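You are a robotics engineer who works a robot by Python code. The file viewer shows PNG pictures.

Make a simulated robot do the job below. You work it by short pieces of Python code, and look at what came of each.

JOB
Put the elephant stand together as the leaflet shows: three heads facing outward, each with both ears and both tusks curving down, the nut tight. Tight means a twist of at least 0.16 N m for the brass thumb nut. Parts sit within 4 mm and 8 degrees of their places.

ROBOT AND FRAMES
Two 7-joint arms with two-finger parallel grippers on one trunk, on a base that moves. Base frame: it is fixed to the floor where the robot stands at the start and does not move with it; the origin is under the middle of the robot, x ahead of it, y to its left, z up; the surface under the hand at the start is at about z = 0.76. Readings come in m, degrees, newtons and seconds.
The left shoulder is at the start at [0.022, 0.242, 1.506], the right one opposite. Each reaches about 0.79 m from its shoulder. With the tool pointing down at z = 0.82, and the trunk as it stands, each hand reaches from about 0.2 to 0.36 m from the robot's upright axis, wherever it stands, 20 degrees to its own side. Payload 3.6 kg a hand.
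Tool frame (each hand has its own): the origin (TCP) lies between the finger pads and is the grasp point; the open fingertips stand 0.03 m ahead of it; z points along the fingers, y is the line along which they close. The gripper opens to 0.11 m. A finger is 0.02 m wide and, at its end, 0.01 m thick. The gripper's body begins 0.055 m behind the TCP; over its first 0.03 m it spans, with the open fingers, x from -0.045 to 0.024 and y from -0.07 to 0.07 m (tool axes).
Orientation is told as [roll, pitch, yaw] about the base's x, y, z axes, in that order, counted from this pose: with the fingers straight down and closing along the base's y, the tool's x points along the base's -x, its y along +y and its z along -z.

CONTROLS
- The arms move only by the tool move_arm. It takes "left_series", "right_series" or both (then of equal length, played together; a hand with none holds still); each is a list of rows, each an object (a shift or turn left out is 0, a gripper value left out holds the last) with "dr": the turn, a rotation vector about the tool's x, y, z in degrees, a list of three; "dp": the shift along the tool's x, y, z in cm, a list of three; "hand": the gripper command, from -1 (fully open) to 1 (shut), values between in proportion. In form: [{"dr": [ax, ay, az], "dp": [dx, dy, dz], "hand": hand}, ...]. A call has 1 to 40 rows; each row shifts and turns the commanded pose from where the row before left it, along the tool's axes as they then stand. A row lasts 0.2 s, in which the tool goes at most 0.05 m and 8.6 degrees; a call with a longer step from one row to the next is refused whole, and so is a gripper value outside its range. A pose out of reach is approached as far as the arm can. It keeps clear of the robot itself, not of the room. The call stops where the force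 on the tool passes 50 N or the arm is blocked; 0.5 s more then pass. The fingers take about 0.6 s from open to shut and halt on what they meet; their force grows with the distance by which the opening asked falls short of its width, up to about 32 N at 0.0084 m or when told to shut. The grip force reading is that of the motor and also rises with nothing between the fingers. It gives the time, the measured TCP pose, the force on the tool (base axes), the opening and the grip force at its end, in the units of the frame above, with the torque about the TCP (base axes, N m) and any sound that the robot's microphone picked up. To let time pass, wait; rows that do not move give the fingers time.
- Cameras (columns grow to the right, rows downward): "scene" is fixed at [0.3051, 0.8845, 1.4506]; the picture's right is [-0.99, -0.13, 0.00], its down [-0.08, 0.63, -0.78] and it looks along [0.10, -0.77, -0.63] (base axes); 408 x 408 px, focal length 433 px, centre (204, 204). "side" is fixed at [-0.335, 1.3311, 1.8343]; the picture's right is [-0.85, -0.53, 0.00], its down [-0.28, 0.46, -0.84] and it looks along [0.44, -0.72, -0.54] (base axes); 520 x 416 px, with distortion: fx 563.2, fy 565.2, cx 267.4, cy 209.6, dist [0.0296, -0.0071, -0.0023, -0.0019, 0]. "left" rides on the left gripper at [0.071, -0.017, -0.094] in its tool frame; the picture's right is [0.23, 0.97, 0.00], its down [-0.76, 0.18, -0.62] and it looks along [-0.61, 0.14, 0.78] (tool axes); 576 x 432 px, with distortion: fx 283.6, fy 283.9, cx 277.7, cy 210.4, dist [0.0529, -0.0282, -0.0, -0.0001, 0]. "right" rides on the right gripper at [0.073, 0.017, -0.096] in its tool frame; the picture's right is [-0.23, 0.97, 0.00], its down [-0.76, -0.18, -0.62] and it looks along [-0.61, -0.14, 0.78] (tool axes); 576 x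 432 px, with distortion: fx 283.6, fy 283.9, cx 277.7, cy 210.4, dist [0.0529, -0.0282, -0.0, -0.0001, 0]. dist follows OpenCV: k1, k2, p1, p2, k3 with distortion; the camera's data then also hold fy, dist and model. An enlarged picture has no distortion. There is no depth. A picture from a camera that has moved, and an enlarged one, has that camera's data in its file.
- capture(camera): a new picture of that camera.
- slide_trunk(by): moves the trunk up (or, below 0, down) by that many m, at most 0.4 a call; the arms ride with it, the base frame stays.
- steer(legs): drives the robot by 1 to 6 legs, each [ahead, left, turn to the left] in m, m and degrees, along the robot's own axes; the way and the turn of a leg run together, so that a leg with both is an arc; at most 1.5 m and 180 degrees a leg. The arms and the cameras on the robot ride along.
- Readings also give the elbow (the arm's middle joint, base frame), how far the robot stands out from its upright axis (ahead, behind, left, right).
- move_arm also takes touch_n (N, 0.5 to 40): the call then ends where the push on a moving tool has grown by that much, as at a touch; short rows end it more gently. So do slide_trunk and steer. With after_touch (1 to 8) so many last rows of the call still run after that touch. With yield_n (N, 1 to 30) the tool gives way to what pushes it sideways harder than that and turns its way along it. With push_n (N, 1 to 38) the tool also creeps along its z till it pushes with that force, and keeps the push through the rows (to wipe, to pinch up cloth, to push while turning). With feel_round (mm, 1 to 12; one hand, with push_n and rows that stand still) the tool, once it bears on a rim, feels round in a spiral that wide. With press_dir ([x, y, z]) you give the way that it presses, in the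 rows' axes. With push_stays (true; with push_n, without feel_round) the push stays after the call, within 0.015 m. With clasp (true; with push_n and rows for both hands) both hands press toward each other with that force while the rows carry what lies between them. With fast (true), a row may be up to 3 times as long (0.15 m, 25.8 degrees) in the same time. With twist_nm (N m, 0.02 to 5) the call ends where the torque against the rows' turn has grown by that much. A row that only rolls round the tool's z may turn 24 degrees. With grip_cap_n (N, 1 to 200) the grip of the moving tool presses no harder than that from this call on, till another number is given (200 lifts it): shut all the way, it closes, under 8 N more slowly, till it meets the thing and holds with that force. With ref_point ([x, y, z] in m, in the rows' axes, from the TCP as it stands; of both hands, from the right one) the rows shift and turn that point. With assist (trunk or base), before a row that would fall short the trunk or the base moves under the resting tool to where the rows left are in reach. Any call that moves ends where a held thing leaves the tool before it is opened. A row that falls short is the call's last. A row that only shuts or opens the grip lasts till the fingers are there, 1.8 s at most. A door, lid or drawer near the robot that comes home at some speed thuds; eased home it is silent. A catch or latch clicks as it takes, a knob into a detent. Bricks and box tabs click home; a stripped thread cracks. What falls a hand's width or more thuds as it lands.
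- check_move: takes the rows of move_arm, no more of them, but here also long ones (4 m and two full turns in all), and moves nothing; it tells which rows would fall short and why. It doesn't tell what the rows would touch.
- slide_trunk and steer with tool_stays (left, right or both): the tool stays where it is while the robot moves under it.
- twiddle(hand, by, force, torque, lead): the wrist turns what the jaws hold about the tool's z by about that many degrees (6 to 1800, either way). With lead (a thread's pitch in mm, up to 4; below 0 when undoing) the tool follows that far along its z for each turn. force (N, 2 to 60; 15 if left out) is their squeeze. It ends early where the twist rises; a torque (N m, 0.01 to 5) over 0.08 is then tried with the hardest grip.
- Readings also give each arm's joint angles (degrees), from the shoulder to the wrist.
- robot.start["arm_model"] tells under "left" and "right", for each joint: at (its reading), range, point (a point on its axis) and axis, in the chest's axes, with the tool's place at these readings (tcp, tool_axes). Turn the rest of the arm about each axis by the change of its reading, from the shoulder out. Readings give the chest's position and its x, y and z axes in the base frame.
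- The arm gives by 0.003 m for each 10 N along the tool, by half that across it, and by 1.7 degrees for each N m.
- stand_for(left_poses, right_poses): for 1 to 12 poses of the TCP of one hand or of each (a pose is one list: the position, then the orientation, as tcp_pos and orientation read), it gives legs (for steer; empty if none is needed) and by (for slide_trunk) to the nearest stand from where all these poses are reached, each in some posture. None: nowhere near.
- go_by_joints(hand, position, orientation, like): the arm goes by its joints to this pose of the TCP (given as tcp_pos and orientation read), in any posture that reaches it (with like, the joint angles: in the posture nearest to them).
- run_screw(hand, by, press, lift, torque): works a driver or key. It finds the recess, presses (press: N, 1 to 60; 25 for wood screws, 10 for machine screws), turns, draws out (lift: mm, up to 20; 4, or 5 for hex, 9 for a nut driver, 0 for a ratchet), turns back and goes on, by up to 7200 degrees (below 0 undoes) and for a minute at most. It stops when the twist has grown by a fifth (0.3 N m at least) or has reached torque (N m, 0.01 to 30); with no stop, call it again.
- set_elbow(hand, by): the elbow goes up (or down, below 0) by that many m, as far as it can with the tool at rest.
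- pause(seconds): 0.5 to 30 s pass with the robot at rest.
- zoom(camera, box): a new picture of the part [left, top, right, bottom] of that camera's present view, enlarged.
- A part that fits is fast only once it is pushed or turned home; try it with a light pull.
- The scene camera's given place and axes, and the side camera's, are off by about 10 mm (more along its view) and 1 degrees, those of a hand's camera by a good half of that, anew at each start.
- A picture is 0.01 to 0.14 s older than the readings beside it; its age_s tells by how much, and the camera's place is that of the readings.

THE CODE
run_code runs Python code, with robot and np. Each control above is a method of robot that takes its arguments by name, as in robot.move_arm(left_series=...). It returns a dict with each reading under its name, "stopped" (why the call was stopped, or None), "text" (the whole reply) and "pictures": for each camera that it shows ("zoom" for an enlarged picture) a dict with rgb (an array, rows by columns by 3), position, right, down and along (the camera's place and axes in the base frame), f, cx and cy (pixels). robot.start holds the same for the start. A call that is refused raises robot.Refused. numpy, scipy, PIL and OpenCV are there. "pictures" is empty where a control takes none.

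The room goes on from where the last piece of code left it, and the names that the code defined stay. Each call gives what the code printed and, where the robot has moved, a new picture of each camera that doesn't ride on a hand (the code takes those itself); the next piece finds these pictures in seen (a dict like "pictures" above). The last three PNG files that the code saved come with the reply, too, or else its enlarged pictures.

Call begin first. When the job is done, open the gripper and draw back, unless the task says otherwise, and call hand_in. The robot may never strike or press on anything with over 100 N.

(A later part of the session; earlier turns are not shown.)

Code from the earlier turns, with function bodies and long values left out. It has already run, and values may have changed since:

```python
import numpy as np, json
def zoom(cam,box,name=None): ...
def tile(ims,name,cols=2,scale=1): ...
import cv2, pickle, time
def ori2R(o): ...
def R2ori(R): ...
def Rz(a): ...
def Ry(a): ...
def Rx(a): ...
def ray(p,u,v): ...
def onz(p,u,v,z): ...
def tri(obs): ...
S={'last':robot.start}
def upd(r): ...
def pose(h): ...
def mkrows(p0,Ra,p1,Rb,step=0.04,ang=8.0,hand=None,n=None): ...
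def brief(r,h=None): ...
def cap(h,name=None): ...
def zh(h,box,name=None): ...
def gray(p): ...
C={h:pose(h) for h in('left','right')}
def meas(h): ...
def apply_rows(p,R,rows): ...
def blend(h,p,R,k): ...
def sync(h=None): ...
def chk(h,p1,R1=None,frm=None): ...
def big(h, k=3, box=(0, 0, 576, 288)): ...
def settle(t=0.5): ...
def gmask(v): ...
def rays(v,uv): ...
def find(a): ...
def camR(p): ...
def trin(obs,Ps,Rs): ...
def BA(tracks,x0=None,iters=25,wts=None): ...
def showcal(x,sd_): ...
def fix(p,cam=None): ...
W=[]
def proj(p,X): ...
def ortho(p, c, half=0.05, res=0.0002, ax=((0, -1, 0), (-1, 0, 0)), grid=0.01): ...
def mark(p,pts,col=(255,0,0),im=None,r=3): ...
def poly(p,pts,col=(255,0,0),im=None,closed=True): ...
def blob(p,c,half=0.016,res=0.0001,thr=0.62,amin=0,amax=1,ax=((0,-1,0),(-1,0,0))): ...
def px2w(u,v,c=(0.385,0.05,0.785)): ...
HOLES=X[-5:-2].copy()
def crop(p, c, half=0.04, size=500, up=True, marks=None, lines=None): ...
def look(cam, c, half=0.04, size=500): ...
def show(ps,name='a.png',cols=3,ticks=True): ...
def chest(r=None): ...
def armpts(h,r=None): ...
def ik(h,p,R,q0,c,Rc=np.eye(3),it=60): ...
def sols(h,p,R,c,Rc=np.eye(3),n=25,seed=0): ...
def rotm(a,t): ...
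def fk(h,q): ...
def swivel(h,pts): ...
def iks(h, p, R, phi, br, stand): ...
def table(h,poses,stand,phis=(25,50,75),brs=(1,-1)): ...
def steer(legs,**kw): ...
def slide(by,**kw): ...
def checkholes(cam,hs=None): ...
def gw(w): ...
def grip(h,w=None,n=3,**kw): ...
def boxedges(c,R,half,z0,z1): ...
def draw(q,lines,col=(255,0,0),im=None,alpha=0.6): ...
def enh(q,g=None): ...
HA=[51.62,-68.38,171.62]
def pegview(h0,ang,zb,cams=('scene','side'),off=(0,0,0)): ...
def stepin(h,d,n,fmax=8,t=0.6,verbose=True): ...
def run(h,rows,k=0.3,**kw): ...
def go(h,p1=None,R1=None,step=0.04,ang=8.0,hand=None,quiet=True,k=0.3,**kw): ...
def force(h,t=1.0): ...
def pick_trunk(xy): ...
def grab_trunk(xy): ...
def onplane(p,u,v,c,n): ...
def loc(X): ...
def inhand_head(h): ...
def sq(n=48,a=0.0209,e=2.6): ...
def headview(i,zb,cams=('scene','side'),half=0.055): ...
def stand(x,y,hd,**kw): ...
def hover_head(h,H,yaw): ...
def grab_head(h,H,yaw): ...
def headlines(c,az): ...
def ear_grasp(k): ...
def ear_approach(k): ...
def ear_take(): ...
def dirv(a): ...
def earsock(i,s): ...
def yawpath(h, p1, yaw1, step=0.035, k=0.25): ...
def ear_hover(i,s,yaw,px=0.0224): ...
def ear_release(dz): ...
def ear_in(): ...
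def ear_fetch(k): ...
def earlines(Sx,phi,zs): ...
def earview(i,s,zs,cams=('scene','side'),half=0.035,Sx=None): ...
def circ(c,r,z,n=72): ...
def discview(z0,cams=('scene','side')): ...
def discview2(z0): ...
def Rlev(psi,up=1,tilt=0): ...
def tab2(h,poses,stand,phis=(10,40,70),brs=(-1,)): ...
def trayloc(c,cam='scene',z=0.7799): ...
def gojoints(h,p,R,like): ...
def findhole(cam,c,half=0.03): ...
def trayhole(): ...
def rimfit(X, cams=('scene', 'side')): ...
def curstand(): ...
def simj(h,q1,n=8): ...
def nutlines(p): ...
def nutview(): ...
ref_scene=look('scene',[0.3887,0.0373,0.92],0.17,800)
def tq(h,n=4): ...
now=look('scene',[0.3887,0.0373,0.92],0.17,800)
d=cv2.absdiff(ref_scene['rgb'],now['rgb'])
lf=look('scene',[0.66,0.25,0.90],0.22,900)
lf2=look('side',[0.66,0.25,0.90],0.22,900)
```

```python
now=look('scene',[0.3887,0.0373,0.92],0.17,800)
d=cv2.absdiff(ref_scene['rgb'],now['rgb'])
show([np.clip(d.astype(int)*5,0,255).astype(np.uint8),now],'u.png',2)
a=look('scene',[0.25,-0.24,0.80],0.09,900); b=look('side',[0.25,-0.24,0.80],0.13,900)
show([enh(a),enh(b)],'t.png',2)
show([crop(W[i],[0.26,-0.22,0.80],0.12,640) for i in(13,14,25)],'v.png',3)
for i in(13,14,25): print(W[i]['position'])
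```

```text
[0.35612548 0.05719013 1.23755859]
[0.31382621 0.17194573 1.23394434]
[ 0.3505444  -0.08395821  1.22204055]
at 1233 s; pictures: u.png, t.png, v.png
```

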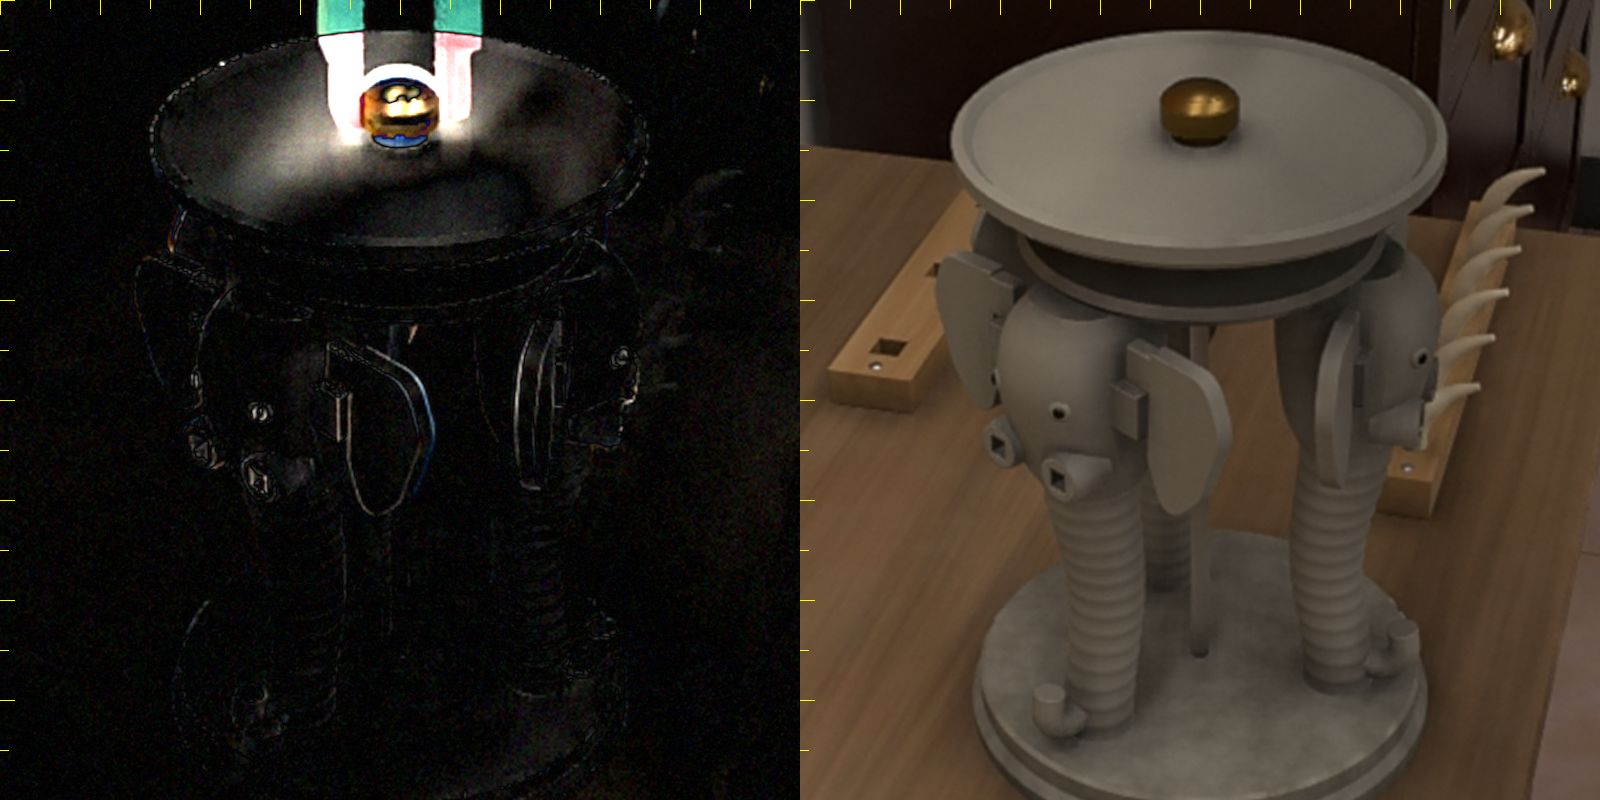

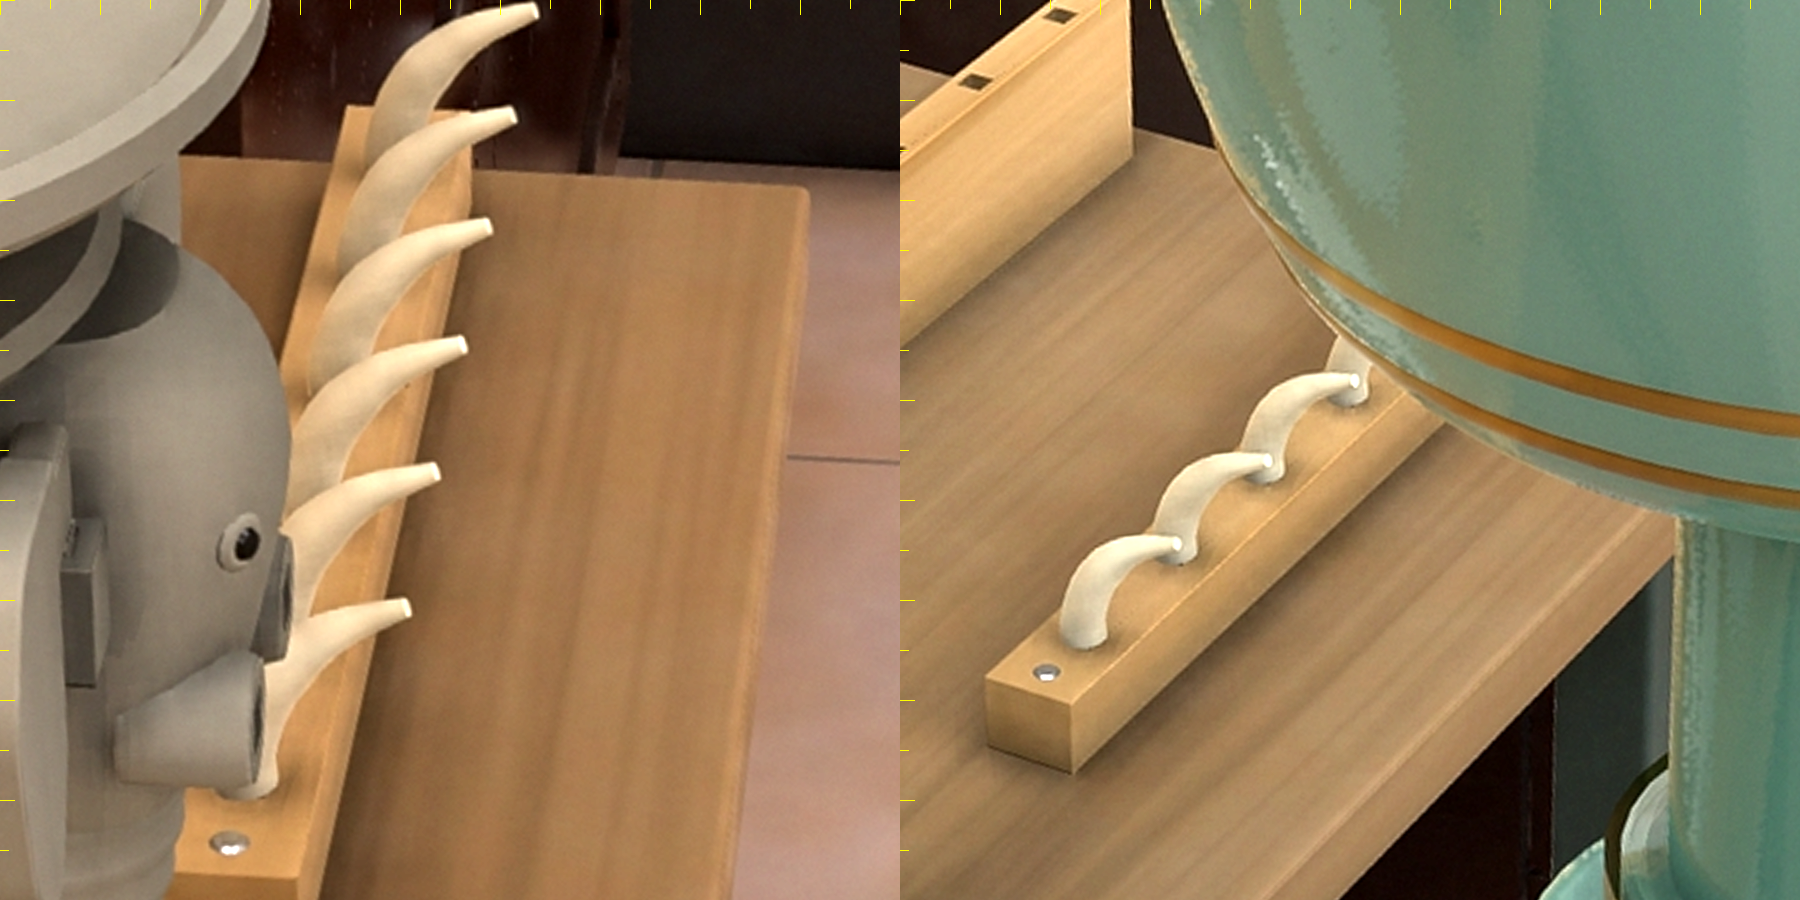

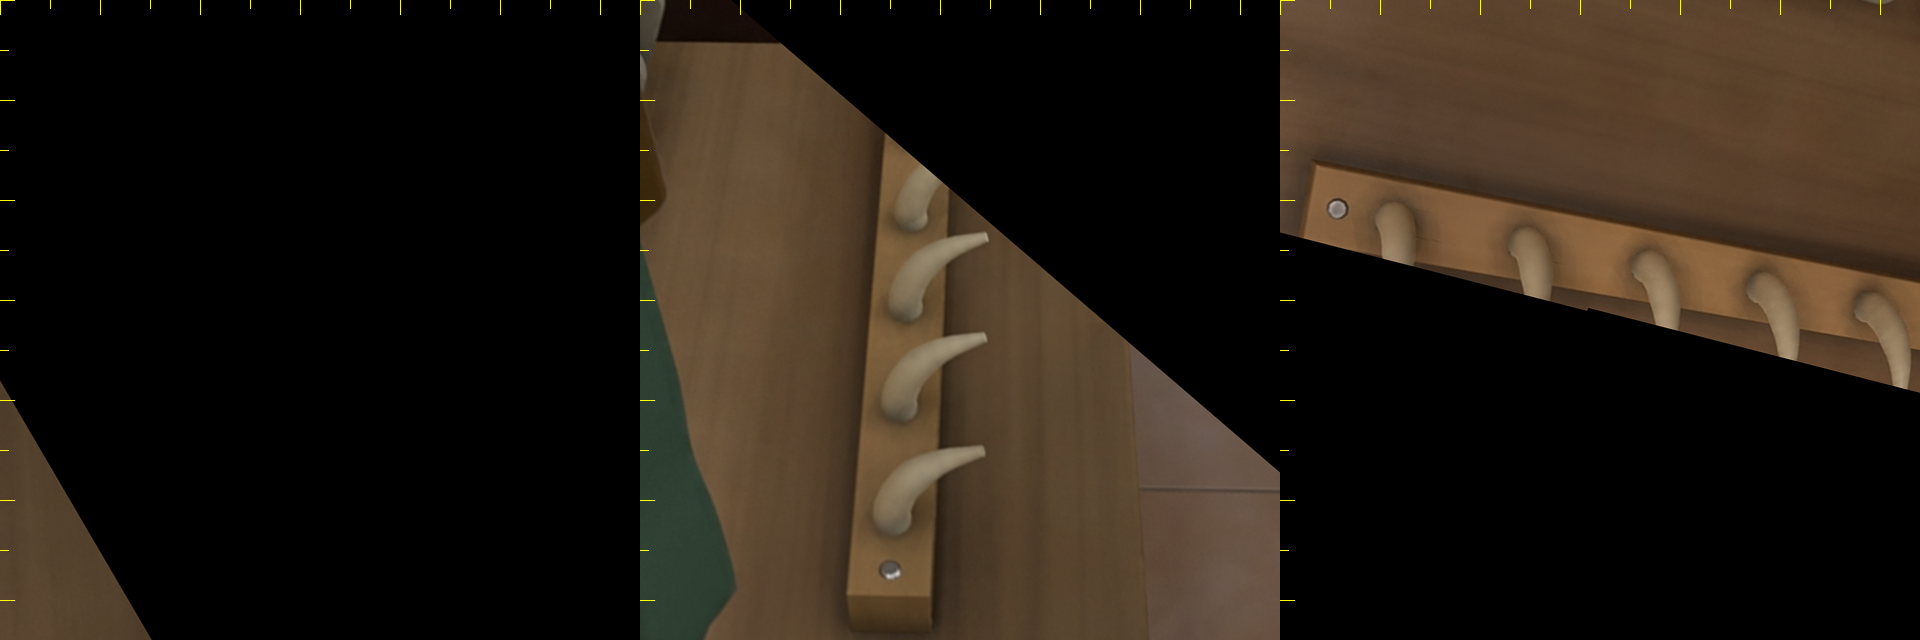

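```python
w14=crop(W[14],[0.26,-0.22,0.80],0.12,640); w25=crop(W[25],[0.26,-0.22,0.80],0.12,640)
np.set_printoptions(suppress=True,precision=4)
T_=[tri([(a,407,607),(b,277,544),(w14,343,451)]),tri([(a,436,471),(b,367,460),(w14,345,337)]),tri([(a,463,344),(b,454,381),(w14,347,237)])]
for t in T_: print(t)
sc=tri([(a,229,843),(b,146,673),(w14,250,570),(w25,57,208)]); print('screw',sc)
print('corner',tri([(a,298,878),(b,173,703),(w14,292,596)]),tri([(b,87,678),(w14,207,595),(w25,35,164)]))
zt=np.mean([t[0][2] for t in T_])
tips=np.array([onz(a,u,v,zt) for u,v in[(407,607),(436,471),(463,344),(489,226),(513,114),(535,10)]]); print(tips, np.linalg.norm(np.diff(tips,axis=0),axis=1))
d=tips[-1]-tips[0]; print(np.degrees(np.arctan2(d[1],d[0])))
```

```text
(array([ 0.2634, -0.1385,  0.8255]), array([0.0002, 0.0001, 0.0002]))
(array([ 0.2555, -0.1876,  0.8258]), array([0.0001, 0.    , 0.0001]))
(array([ 0.2476, -0.2366,  0.8259]), array([0.0002, 0.0001, 0.0001]))
screw (array([ 0.2973, -0.1239,  0.7842]), array([0.0002, 0.0001, 0.0002, 0.0002]))
corner (array([ 0.2845, -0.1118,  0.7844]), array([0.0004, 0.0003, 0.0002])) (array([ 0.3125, -0.1163,  0.7836]), array([0.0004, 0.0001, 0.0004]))
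[[ 0.2633 -0.1384  0.8257]
 [ 0.2555 -0.1878  0.8257]
 [ 0.2476 -0.2373  0.8257]
 [ 0.2396 -0.2864  0.8257]
 [ 0.2316 -0.336   0.8257]
 [ 0.2238 -0.3851  0.8257]] [0.0501 0.0501 0.0497 0.0503 0.0497]
-99.11109056610856
at 1233 s; pictures: none, as the robot has not moved
```

```python
rowd=dirv(-99.15); cd=dirv(170.85)
TB=[np.array([0.2973,-0.1239,0.784])+rowd*(0.0198+0.05*i) for i in range(6)]
print(np.array(TB))
sd=look('side',TB[0]+[0,0,0.02],0.04,600); sn=look('scene',TB[4]+[0,0,0.02],0.04,600)
ims=[ortho(p,c+cd*0.01+[0,0,0.02],0.03,0.0001,(cd,(0,0,-1))) for p,c in((sd['raw'],TB[0]),(sn['raw'],TB[4]),(W[14],TB[0]))]
show([enh({'rgb':i}) for i in ims],'t.png',3)
```

```text
[[ 0.2942 -0.1434  0.784 ]
 [ 0.2862 -0.1928  0.784 ]
 [ 0.2782 -0.2422  0.784 ]
 [ 0.2703 -0.2915  0.784 ]
 [ 0.2623 -0.3409  0.784 ]
 [ 0.2544 -0.3903  0.784 ]]
at 1233 s; pictures: t.png
```

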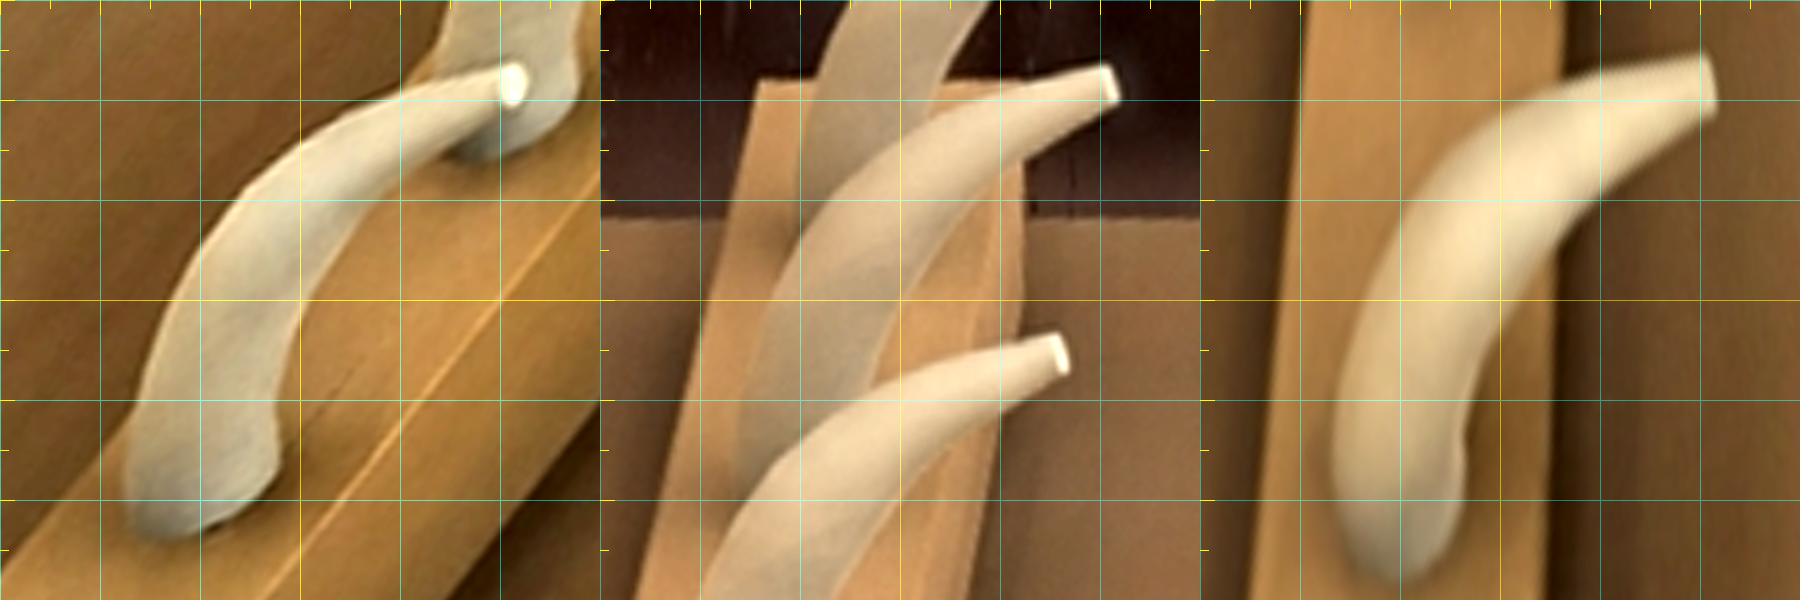

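```python
UP=np.array([0,0,1.])
def Rtk(u,c,al):
    a_=np.radians(al); t=-u*np.cos(a_)+c*np.sin(a_); x=-c*np.cos(a_)-u*np.sin(a_); return np.array([x,np.cross(t,x),t]).T
def sock(i,s): # s=+1: counter-clockwise side
    return np.r_[HOLES[i][:2],0.9342]+0.033*dirv(HA[i])+s*0.0175*dirv(HA[i]+90)
def gpose(k,al=0,u0=0.004): R=Rtk(UP,cd,al); return TB[k]+UP*u0-0.03*R[:,2],R
def ipose(i,s,back=0,al=0,u0=0.004): R=Rtk(dirv(HA[i]),-UP,al); return sock(i,s)+dirv(HA[i])*(u0+back)-0.03*R[:,2],R
print('--- A right')
for st in[(-0.15,0.12,-10,1.25),(-0.2,0.05,0,1.25),(-0.15,0.0,20,1.25)]:
    tab2('right',[gpose(0),ipose(2,1,0),ipose(2,1,0.05)],st,phis=(10,40,70),brs=(-1,1))
print('--- C right')
for st in[(-0.005,-0.05,10,1.2),(-0.005,-0.15,25,1.2)]:
    tab2('right',[gpose(2),gpose(5),ipose(1,1,0),ipose(1,1,0.05)],st,phis=(10,40,70),brs=(-1,1))
print('--- B left')
for st in[(0.02,0.2,-20,1.2),(0.05,0.3,-45,1.2)]:
    tab2('left',[gpose(0),ipose(0,1,0),ipose(0,1,0.05)],st,phis=(10,40,70),brs=(-1,1))
```

```text
--- A right
stand (-0.15, 0.12, -10, 1.25)
[0.29, -0.14, 0.82] -1  | [30, 2, -15, 70, 51, -122, -125] e[0.01, -0.16, 0.99] | [37, 17, -41, 70, 72, -112, -114] e[0.02, -0.23, 1.02] | [52, 26, -72, 70, 87, -95, -110] e[0.04, -0.27, 1.08]
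[0.29, -0.14, 0.82] 1  | [30, 2, -15, 70, 147, 122, -30] e[0.01, -0.16, 0.99] | [37, 17, -41, 70, 178, 112, -8] e[0.02, -0.23, 1.02] X | [52, 26, -72, 70, -150, 95, 13] e[0.04, -0.27, 1.08]
[0.26, 0.04, 0.93] -1  | [4, 6, -56, 98, -62, -64, -78] e[-0.13, -0.14, 0.94] | [24, 15, -80, 98, -37, -92, -61] e[-0.05, -0.2, 0.97] | [47, 13, -107, 98, -6, -118, -35] e[0.04, -0.2, 1.03]
[0.26, 0.04, 0.93] 1  | [4, 6, -56, 98, 83, 64, 67] e[-0.13, -0.14, 0.94] | [24, 15, -80, 98, 89, 92, 65] e[-0.05, -0.2, 0.97] | [47, 13, -107, 98, 94, 118, 66] e[0.04, -0.2, 1.03]
[0.21, 0.05, 0.93] -1  | [2, 11, -63, 104, -60, -74, -75] e[-0.15, -0.16, 0.94] | [24, 16, -89, 104, -33, -104, -55] e[-0.05, -0.2, 0.97] | [47, 12, -114, 104, 4, -135, -24] e[0.04, -0.2, 1.03]
[0.21, 0.05, 0.93] 1  | [2, 11, -63, 104, 78, 74, 64] e[-0.15, -0.16, 0.94] | [24, 16, -89, 104, 82, 104, 59] e[-0.05, -0.2, 0.97] | [47, 12, -114, 104, 84, 135, 55] e[0.04, -0.2, 1.03]
stand (-0.2, 0.05, 0, 1.25)
[0.29, -0.14, 0.82] -1  | [32, 2, -13, 67, 50, -120, -118] e[0.01, -0.2, 1.0] | [39, 16, -40, 67, 71, -111, -107] e[0.03, -0.26, 1.03] | [53, 25, -71, 67, 87, -94, -103] e[0.06, -0.3, 1.08]
[0.29, -0.14, 0.82] 1  | [32, 2, -13, 67, 148, 120, -20] e[0.01, -0.2, 1.0] | [39, 16, -40, 67, 179, 111, 1] e[0.03, -0.26, 1.03] X | [53, 25, -71, 67, -150, 94, 20] e[0.06, -0.3, 1.08]
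[0.26, 0.04, 0.93] -1  | [10, -1, -53, 87, -60, -73, -73] e[-0.11, -0.16, 0.95] | [28, 7, -77, 87, -32, -99, -56] e[-0.03, -0.2, 0.98] | [48, 7, -103, 87, 2, -122, -31] e[0.05, -0.2, 1.04]
[0.26, 0.04, 0.93] 1  | [10, -1, -53, 87, 79, 73, 66] e[-0.11, -0.16, 0.95] | [28, 7, -77, 87, 88, 99, 63] e[-0.03, -0.2, 0.98] | [48, 7, -103, 87, 98, 122, 65] e[0.05, -0.2, 1.04]
[0.21, 0.05, 0.93] -1  | [7, 2, -61, 92, -58, -82, -71] e[-0.12, -0.18, 0.94] | [27, 8, -84, 92, -27, -110, -52] e[-0.03, -0.21, 0.97] | [48, 6, -109, 92, 13, -138, -21] e[0.05, -0.2, 1.03]
[0.21, 0.05, 0.93] 1  | [7, 2, -61, 92, 75, 82, 62] e[-0.12, -0.18, 0.94] | [27, 8, -84, 92, 82, 110, 57] e[-0.03, -0.21, 0.97] | [48, 6, -109, 92, 88, 138, 54] e[0.05, -0.2, 1.03]
stand (-0.15, 0.0, 20, 1.25)
[0.29, -0.14, 0.82] -1  | [6, 8, 1, 102, 61, -138, -97] e[0.03, -0.24, 0.95] | [10, 30, -21, 102, 75, -124, -84] e[0.08, -0.33, 0.99] | [27, 48, -52, 102, 82, -100, -78] e[0.14, -0.38, 1.06]
[0.29, -0.14, 0.82] 1  | [6, 8, 1, 102, 136, 138, -22] e[0.03, -0.24, 0.95] | [10, 30, -21, 102, 169, 124, 10] e[0.08, -0.33, 0.99] X | [27, 48, -52, 102, -160, 100, 40] e[0.14, -0.38, 1.06]
[0.26, 0.04, 0.93] -1  | [4, 6, -55, 97, -51, -102, -63] e[-0.01, -0.21, 0.94] | [25, 14, -80, 97, -12, -135, -37] e[0.1, -0.22, 0.97] | none
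[0.26, 0.04, 0.93] 1  | [4, 6, -55, 97, 66, 102, 54] e[-0.01, -0.21, 0.94] | [25, 14, -80, 97, 67, 135, 42] e[0.1, -0.22, 0.97] | none
[0.21, 0.05, 0.93] -1  | [5, 6, -65, 98, -45, -115, -57] e[-0.01, -0.21, 0.94] | [26, 11, -89, 98, 5, -157, -20] e[0.09, -0.2, 0.97] | none
[0.21, 0.05, 0.93] 1  | [5, 6, -65, 98, 59, 115, 47] e[-0.01, -0.21, 0.94] | [26, 11, -89, 98, 50, 157, 25] e[0.09, -0.2, 0.97] | none
--- C right
stand (-0.005, -0.05, 10, 1.2)
[0.28, -0.24, 0.82] -1  | [-12, 9, -5, 133, 89, -170, -69] e[0.03, -0.34, 0.89] X | [-6, 35, -22, 133, 86, -141, -65] e[0.09, -0.45, 0.94] | [18, 56, -53, 133, 82, -112, -61] e[0.18, -0.51, 1.02]
[0.28, -0.24, 0.82] 1  | [-12, 9, -5, 133, 109, 170, -49] e[0.03, -0.34, 0.89] X | [-6, 35, -22, 133, 156, 141, 5] e[0.09, -0.45, 0.94] | [18, 56, -53, 133, -171, 112, 46] e[0.18, -0.51, 1.02] X
[0.25, -0.39, 0.82] -1  | [-15, -1, 33, 133, 88, -170, -109] e[0.0, -0.31, 0.89] X | [-27, 23, 21, 133, 86, -141, -105] e[-0.02, -0.43, 0.94] | [-37, 48, 12, 133, 82, -112, -100] e[0.0, -0.53, 1.02]
[0.25, -0.39, 0.82] 1  | [-15, -1, 33, 133, 109, 170, -88] e[0.0, -0.31, 0.89] X | [-27, 23, 21, 133, 156, 141, -34] e[-0.02, -0.43, 0.94] | [-37, 48, 12, 133, -171, 112, 7] e[0.0, -0.53, 1.02] X
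[0.45, -0.08, 0.93] -1  | [28, 8, -3, 66, 145, -128, 140] e[0.24, -0.3, 0.94] | [33, 23, -30, 66, 157, -105, 121] e[0.26, -0.36, 0.97] | [46, 34, -62, 66, 177, -90, 102] e[0.29, -0.4, 1.02] X
[0.45, -0.08, 0.93] 1  | [28, 8, -3, 66, -126, 128, -132] e[0.24, -0.3, 0.94] | [33, 23, -30, 66, -89, 105, -125] e[0.26, -0.36, 0.97] | [46, 34, -62, 66, -56, 90, -131] e[0.29, -0.4, 1.02]
[0.47, -0.12, 0.93] -1  | [32, 11, 1, 59, 153, -139, 145] e[0.25, -0.31, 0.96] | [35, 25, -26, 59, 163, -116, 124] e[0.26, -0.37, 0.98] X | [46, 35, -58, 59, -178, -101, 106] e[0.29, -0.41, 1.02] X
[0.47, -0.12, 0.93] 1  | [32, 11, 1, 59, -134, 139, -142] e[0.25, -0.31, 0.96] | [35, 25, -26, 59, -95, 116, -133] e[0.26, -0.37, 0.98] | [46, 35, -58, 59, -61, 101, -137] e[0.29, -0.41, 1.02]
stand (-0.005, -0.15, 25, 1.2)
[0.28, -0.24, 0.82] -1  | [-15, 12, -15, 137, 83, -165, -49] e[0.09, -0.43, 0.9] X | [-3, 37, -34, 137, 83, -140, -40] e[0.2, -0.51, 0.94] | [27, 54, -69, 137, 79, -112, -34] e[0.31, -0.53, 1.02]
[0.28, -0.24, 0.82] 1  | [-15, 12, -15, 137, 113, 165, -19] e[0.09, -0.43, 0.9] X | [-3, 37, -34, 137, 155, 140, 32] e[0.2, -0.51, 0.94] | [27, 54, -69, 137, -174, 112, 73] e[0.31, -0.53, 1.02] X
[0.25, -0.39, 0.82] -1  | none | none | none
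[0.25, -0.39, 0.82] 1  | none | none | none
[0.45, -0.08, 0.93] -1  | [18, 10, 2, 80, 134, -110, 135] e[0.25, -0.36, 0.92] | [22, 28, -23, 80, 147, -85, 117] e[0.29, -0.43, 0.95] | [36, 42, -55, 80, 170, -68, 95] e[0.34, -0.47, 1.01] X
[0.45, -0.08, 0.93] 1  | [18, 10, 2, 80, -117, 110, -117] e[0.25, -0.36, 0.92] | [22, 28, -23, 80, -82, 85, -113] e[0.29, -0.43, 0.95] | [36, 42, -55, 80, -47, 68, -123] e[0.34, -0.47, 1.01]
[0.47, -0.12, 0.93] -1  | [19, 12, 8, 78, 141, -120, 139] e[0.26, -0.37, 0.92] | [20, 30, -16, 78, 151, -95, 120] e[0.29, -0.44, 0.95] | [32, 45, -48, 78, 172, -78, 98] e[0.33, -0.49, 1.01] X
[0.47, -0.12, 0.93] 1  | [19, 12, 8, 78, -121, 120, -123] e[0.26, -0.37, 0.92] | [20, 30, -16, 78, -86, 95, -117] e[0.29, -0.44, 0.95] | [32, 45, -48, 78, -52, 78, -125] e[0.33, -0.49, 1.01]
--- B left
stand (0.02, 0.2, -20, 1.2)
[0.29, -0.14, 0.82] -1  | none | none | none
[0.29, -0.14, 0.82] 1  | none | none | none
[0.46, 0.15, 0.93] -1  | [29, 8, -4, 65, 152, -138, 147] e[0.3, 0.4, 0.94] | [34, 22, -31, 65, 161, -113, 125] e[0.33, 0.46, 0.97] | [46, 33, -63, 65, 179, -97, 105] e[0.37, 0.49, 1.02] X
[0.46, 0.15, 0.93] 1  | [29, 8, -4, 65, -132, 138, -138] e[0.3, 0.4, 0.94] | [34, 22, -31, 65, -93, 113, -129] e[0.33, 0.46, 0.97] | [46, 33, -63, 65, -60, 97, -134] e[0.37, 0.49, 1.02]
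[0.49, 0.19, 0.93] -1  | [33, 10, 0, 57, 162, -151, 153] e[0.32, 0.41, 0.96] X | [37, 24, -28, 57, 167, -125, 129] e[0.35, 0.46, 0.98] X | [48, 33, -60, 57, -176, -110, 110] e[0.37, 0.49, 1.03] X
[0.49, 0.19, 0.93] 1  | [33, 10, 0, 57, -144, 151, -152] e[0.32, 0.41, 0.96] | [37, 24, -28, 57, -100, 125, -139] e[0.35, 0.46, 0.98] | [48, 33, -60, 57, -67, 110, -141] e[0.37, 0.49, 1.03]
stand (0.05, 0.3, -45, 1.2)
[0.29, -0.14, 0.82] -1  | none | none | none
[0.29, -0.14, 0.82] 1  | none | none | none
[0.46, 0.15, 0.93] -1  | [8, 10, 13, 93, 139, -118, 142] e[0.33, 0.45, 0.9] | [7, 31, -8, 93, 147, -89, 121] e[0.39, 0.52, 0.94] | [17, 50, -37, 93, 166, -69, 97] e[0.46, 0.56, 1.0] X
[0.46, 0.15, 0.93] 1  | [8, 10, 13, 93, -120, 118, -117] e[0.33, 0.45, 0.9] | [7, 31, -8, 93, -86, 89, -111] e[0.39, 0.52, 0.94] | [17, 50, -37, 93, -52, 69, -121] e[0.46, 0.56, 1.0]
[0.49, 0.19, 0.93] -1  | [9, 12, 20, 89, 148, -130, 149] e[0.34, 0.46, 0.91] | [5, 32, -1, 89, 152, -100, 125] e[0.39, 0.53, 0.94] | [12, 52, -28, 89, 169, -80, 101] e[0.45, 0.57, 1.01] X
[0.49, 0.19, 0.93] 1  | [9, 12, 20, 89, -126, 130, -125] e[0.34, 0.46, 0.91] | [5, 32, -1, 89, -89, 100, -117] e[0.39, 0.53, 0.94] | [12, 52, -28, 89, -56, 80, -124] e[0.45, 0.57, 1.01]
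at 1233 s; pictures: none, as the robot has not moved
```

```python
def relp(a,l,dz):
    x,y,hd=S['last']['robot x, y, heading']; return np.array([x,y,S['last']['chest position'][2]])+Rz(hd)@[a,l,dz]
hd=S['last']['robot x, y, heading'][2]
pp=relp(0.50,0.18,0.10); print(pp, chk('left',pp,[0,-60,hd-25]))
go('left',C['left'][0]+[0,0,0.08]); r=go('left',pp,[0,-60,hd-25],quiet=False); print(r['left_joint angles'],r['left_elbow'])
stand(-0.15,0.10,-8)
brief(S['last']); print(S['last']['right_joint angles'])
st=(-0.15,0.10,-8,1.28)
tab2('right',[(gpose(0)[0]+[0,0,0.25],gpose(0)[1]),gpose(0),gpose(1),ipose(2,1,0),ipose(2,1,0.05)],st,phis=(10,40,70),brs=(-1,))
```

```text
[0.5258 0.1816 1.5699] every row is in reach
left p [0.5255 0.1846 1.5689] o [-0.3, -60.0, -34.3] F [-0.3, -0.4, -0.5] T [0.0, 0.0, -0.01] w 0.05 g 0.1 stop None
   err mm [-0.3  3.  -1. ] deg 0.28
[106.4, 54.9, -72.5, 113.4, 96.5, -77.5, 62.1] [0.2931, 0.5206, 1.5408]
stand [-0.1473, 0.0939, -8.1] [-0.1434, 0.0939, 1.4755] None
left p [0.376  0.2116 1.5685] o [-0.4, -60.0, -32.4] F [-0.1, 0.0, -0.5] T [0.02, -0.03, -0.02] w 0.05 g 0.1 stop None
right p [ 0.2671 -0.2279  1.4775] o [-0.2, 0.2, -13.0] F [-0.3, -0.2, -0.3] T [0.02, -0.05, 0.04] w 0.0744 g 0.0 stop None
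[131.4, 41.3, -115.7, 87.9, 158.3, -116.5, 84.7]
stand (-0.15, 0.1, -8, 1.28)
[0.29, -0.14, 1.07] -1  | none | none | [71, 34, -66, 93, 121, -129, -78] e[0.08, -0.33, 1.2]
[0.29, -0.14, 0.82] -1  | [27, 2, -15, 68, 47, -115, -127] e[0.01, -0.17, 1.02] | [35, 16, -42, 68, 67, -106, -115] e[0.02, -0.23, 1.04] | [50, 24, -73, 68, 83, -90, -110] e[0.05, -0.28, 1.1]
[0.29, -0.19, 0.82] -1  | [26, 5, -10, 70, 47, -116, -133] e[-0.0, -0.19, 1.01] | [33, 20, -36, 70, 67, -107, -121] e[0.01, -0.26, 1.04] | [47, 30, -68, 70, 83, -90, -116] e[0.03, -0.3, 1.09]
[0.26, 0.04, 0.93] -1  | [5, 5, -58, 90, -65, -68, -70] e[-0.12, -0.15, 0.97] | [24, 12, -83, 90, -37, -95, -54] e[-0.04, -0.2, 1.0] | [45, 10, -109, 90, -5, -120, -29] e[0.05, -0.2, 1.05]
[0.21, 0.05, 0.93] -1  | [3, 9, -66, 96, -62, -78, -67] e[-0.14, -0.17, 0.97] | [24, 13, -91, 96, -32, -107, -49] e[-0.04, -0.2, 1.0] | [45, 8, -116, 96, 7, -137, -18] e[0.05, -0.19, 1.05]
at 1239 s; pictures: scene, side
```

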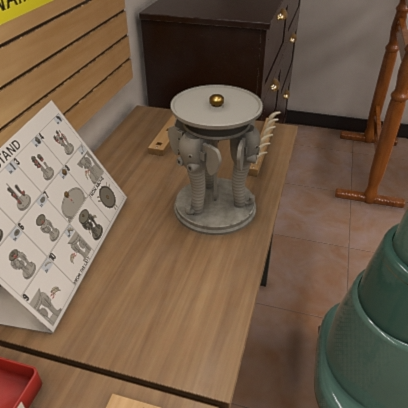

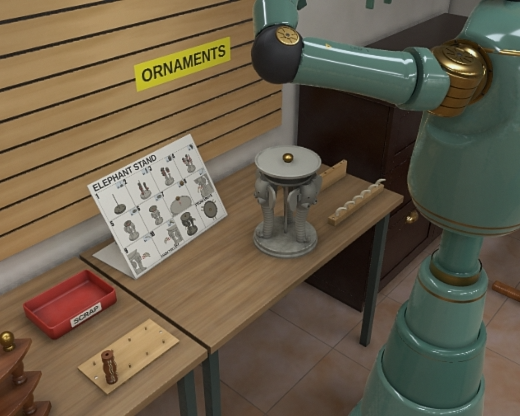

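```python
go('right',[0.27,-0.24,1.25],[0,0,-13])
S['yaw_right']=-13
r=yawpath('right',[0.275,-0.22,1.15],170.85); brief(r,'right'); print(r['right_joint angles'],r['right_elbow'])
slide(-0.19)
p,R=gpose(0)
r=go('right',TB[1]+[0,0,0.13],R,hand=gw(0.032),quiet=False); print(r['right_joint angles'],r['right_elbow'])
def tusklines(B,u,c):
    n=np.cross(u,c); t=np.linspace(0,2*np.pi,37)[:,None]
    L=[B+0.0065*(np.cos(t)*c+np.sin(t)*n), np.array([B+u*a_+c*b_ for a_,b_ in[(0,0),(0.01,0.0005),(0.02,0.003),(0.03,0.0095),(0.037,0.019),(0.0415,0.031)]])]
    return L
qs=[look('right',TB[k]+[0,0,0.02],0.035,640) for k in(0,1,2)]
show([draw(q,sum([tusklines(TB[k],UP,cd) for k in range(3)],[])) for q in qs],'t.png',3)
```

```text
right p [ 0.2744 -0.2188  1.1505] o [0.1, -0.2, 171.2] F [-0.1, -0.2, -0.2] T [0.0, 0.03, -0.02] w 0.0744 g 0.1 stop None
[76.3, 44.9, -93.9, 91.8, 106.5, -91.5, -103.6] [0.042, -0.3803, 1.415]
chest [-0.123, 0.0902, 1.2858] [-0.398, 0.365] None
right p [ 0.2863 -0.192   0.9125] o [-0.2, 0.2, 170.8] F [-0.1, 0.0, 0.3] T [-0.01, -0.04, 0.02] w 0.0322 g 0.1 stop None
   err mm [ 0.1  0.8 -1.5] deg 0.29
[64.9, 41.0, -81.0, 91.7, 96.5, -95.8, -99.1] [0.0627, -0.3649, 1.1627]
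at 1249 s; pictures: scene, side, t.png
```

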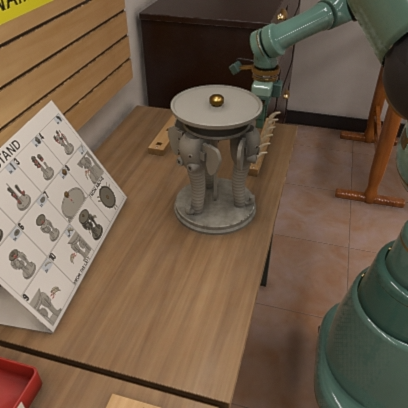

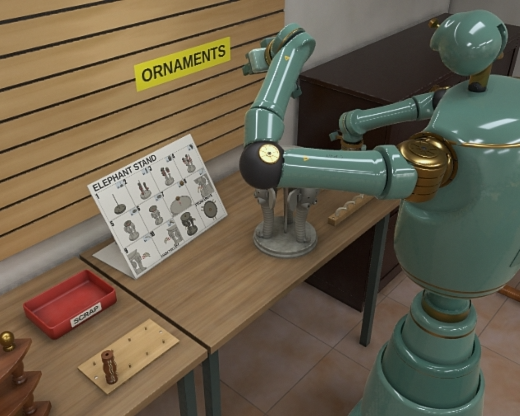

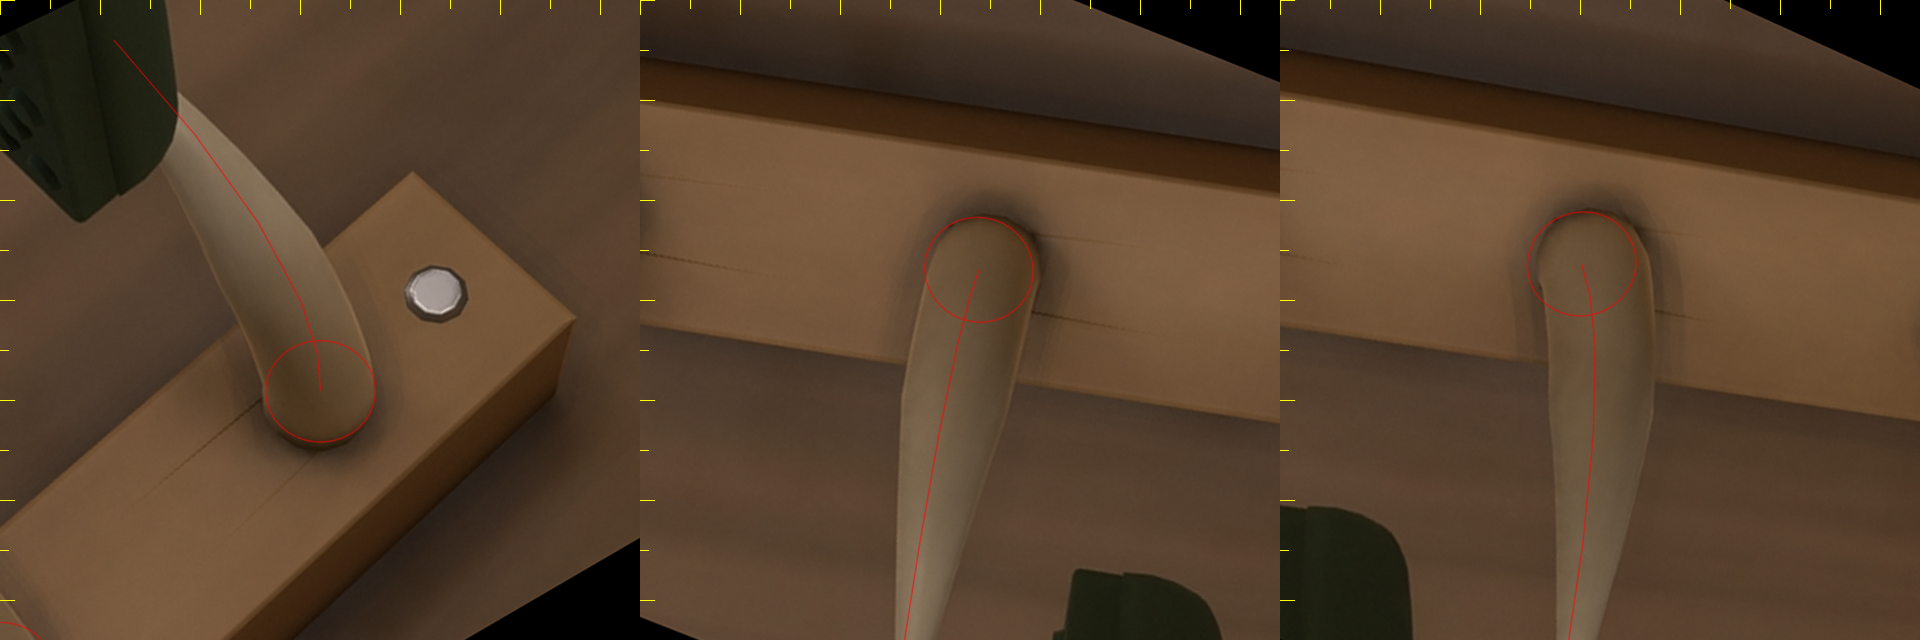

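```python
r=upd(robot.set_elbow(hand='left',by=0.1)); sync('left'); print(r['left_elbow'])
p,R=gpose(0); p=p+0.0003*rowd
go('right',p+[0,0,0.05],R,step=0.02)
r=go('right',p,R,step=0.01,touch_n=3,quiet=False); settle()
print(S['last']['right_joint angles'])
qs=[look(cam,TB[0]+[0,0,0.015],0.035,640) for cam in('right','scene','side')]
show([draw(enh(q),tusklines(TB[0],UP,cd)) for q in qs],'t.png',3)
```

```text
[0.1012, 0.5539, 1.422]
right p [ 0.2944 -0.1433  0.8158] o [-0.2, 0.2, 170.8] F [-0.5, 0.3, -0.3] T [0.03, -0.02, 0.0] w 0.0322 g 0.0 stop None
   err mm [ 0.3  0.4 -2.2] deg 0.29
[56.7, 28.2, -82.6, 75.4, 84.5, -84.8, -104.4]
at 1255 s; pictures: scene, side, t.png
```

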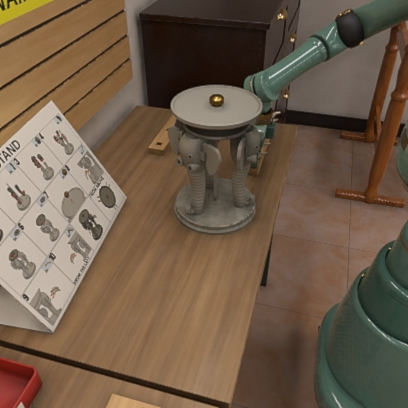

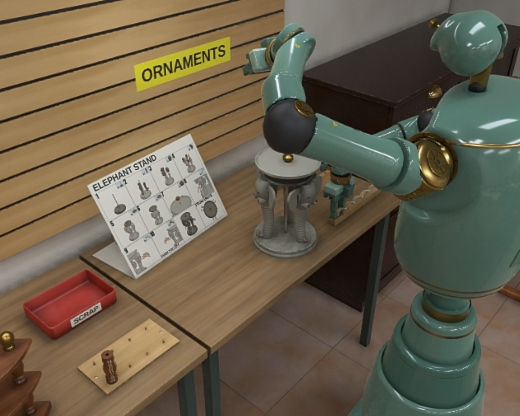

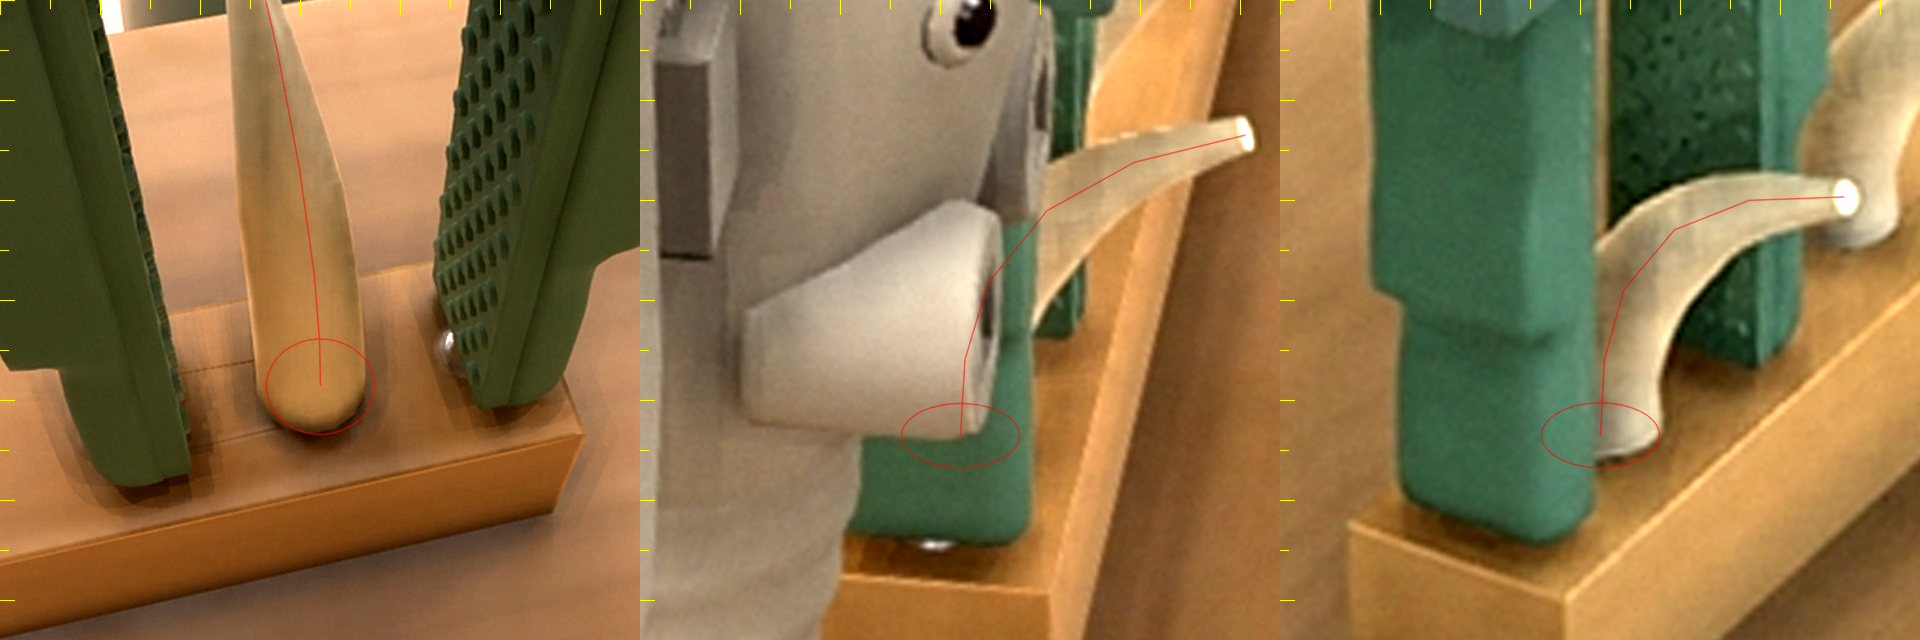

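```python
r=go('right',C['right'][0]+0.0009*rowd+[0,0,0.002],k=0.0); settle(); print(meas('right')[0],C['right'][0])
r=grip('right',None); brief(r,'right'); print(tq('right',2))
def fingerlines(p,R,w):
    L=[]
    for s in(1,-1):
        L.append(np.array([p+R@[x,s*y,0.03] for x,y in[(-0.01,w/2),(0.01,w/2),(0.01,w/2+0.01),(-0.01,w/2+0.01),(-0.01,w/2)]]))
        L+= [np.array([p+R@[x,s*w/2,0.03],p+R@[x,s*w/2,0.0]]) for x in(-0.01,0.01)]
    return L
qs=[look(cam,TB[0]+[0,0,0.015],0.03,640) for cam in('right','scene','side')]
show([draw(enh(q),tusklines(TB[0],UP,cd)+fingerlines(p,R,S['last']['right_gripper_width'])) for q in qs],'t.png',3)
```

```text
[ 0.2931 -0.1453  0.8193] [ 0.294  -0.1445  0.8193]
right p [ 0.2943 -0.1434  0.8182] o [0.0, -0.1, 170.9] F [0.1, 1.3, -0.1] T [-0.02, 0.0, -0.03] w 0.0119 g 32.2 stop None
(array([-0.04,  0.05, -0.28]), array([ 0.   ,  0.005, -0.02 ]))
at 1258 s; pictures: scene, side, t.png
```

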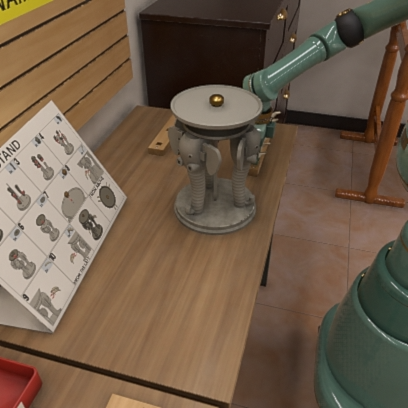

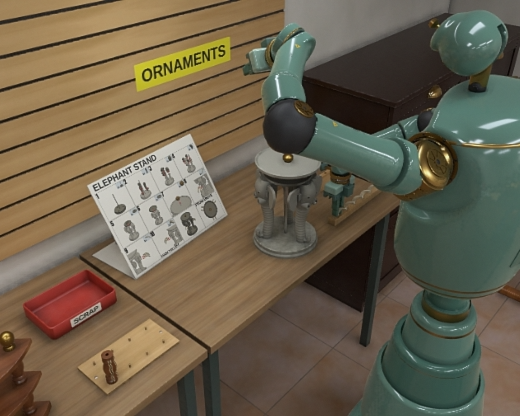

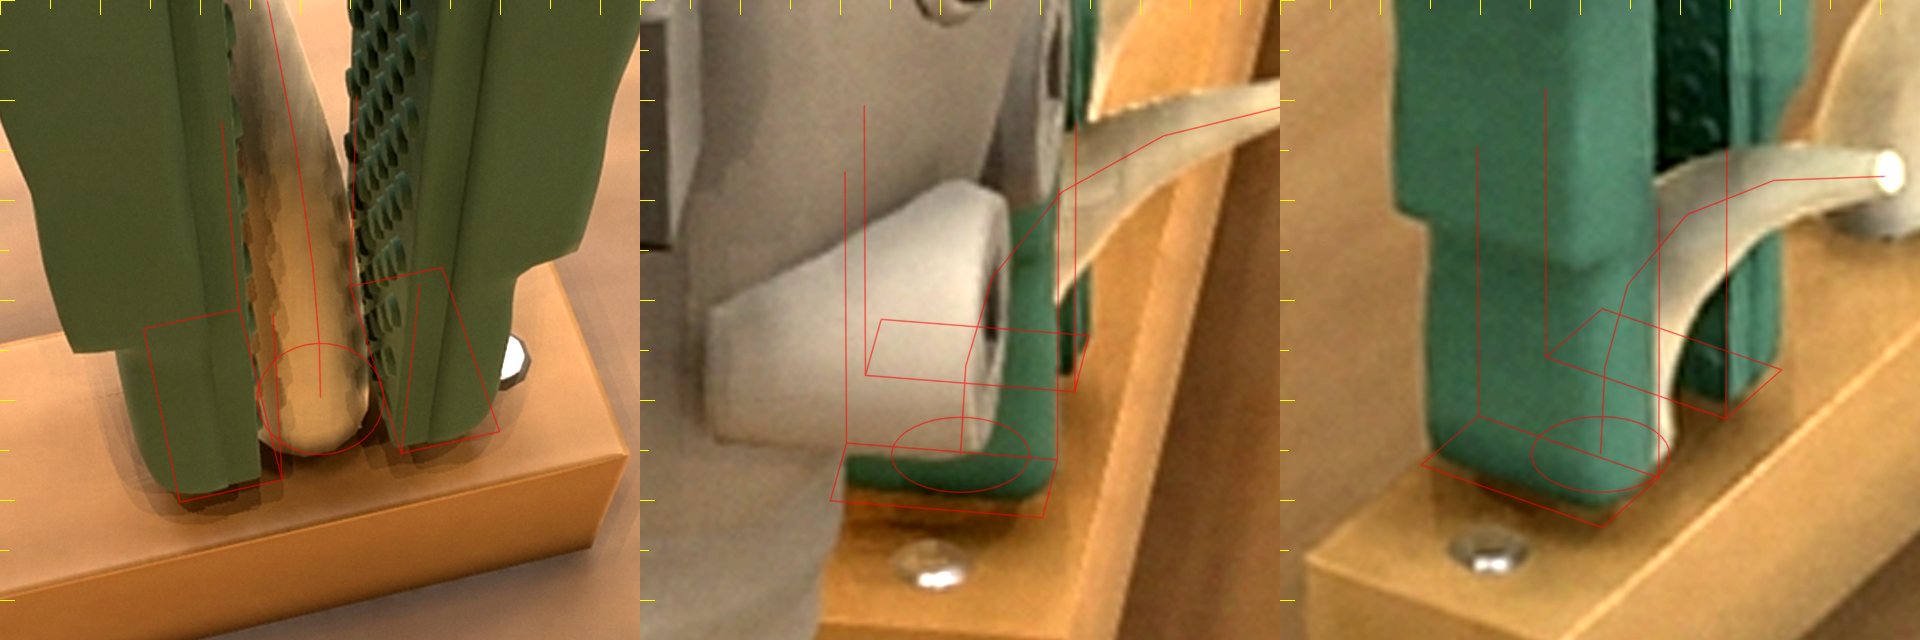

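```python
ok=stepin('right',[0,0,0.004],7,fmax=8)
r=go('right',C['right'][0]+[0,0,0.02],step=0.01); settle()
p_,R_=C['right']
Bc=p_+R_[:,2]*0.035
qs=[look(cam,Bc,0.03,640) for cam in('right','scene','side')]
show([enh(q) for q in qs],'t.png',3)
```

```text
[ 294.1 -144.4  822.3] cmd [ 294.1 -144.4  823.2] F [-0.1   0.04  0.06] T [0.01 0.01 0.  ] 0.0119 []
[ 294.3 -144.9  827.1] cmd [ 294.1 -144.4  827.2] F [-1.6   0.5  -0.27] T [ 0.01  0.04 -0.02] 0.0119 []
[ 294.6 -143.7  830.5] cmd [ 294.1 -144.4  831.2] F [-1.18  0.49 -0.18] T [ 0.04  0.08 -0.01] 0.0119 []
[ 295.2 -144.4  835.3] cmd [ 294.1 -144.4  835.2] F [ 0.07 -0.07 -0.26] T [0.02 0.02 0.  ] 0.0119 []
[ 295.2 -143.8  837.6] cmd [ 294.1 -144.4  839.2] F [ 0.53 -0.13  0.13] T [-0.03  0.    0.  ] 0.0119 []
[ 295.4 -143.4  842.6] cmd [ 294.1 -144.4  843.2] F [-0.2   0.2   0.08] T [ 0.01 -0.01  0.  ] 0.0119 []
[ 294.4 -144.6  845.7] cmd [ 294.1 -144.4  847.2] F [ 0.03  0.12 -0.03] T [-0.01  0.    0.01] 0.0119 []
at 1268 s; pictures: scene, side, t.png
```

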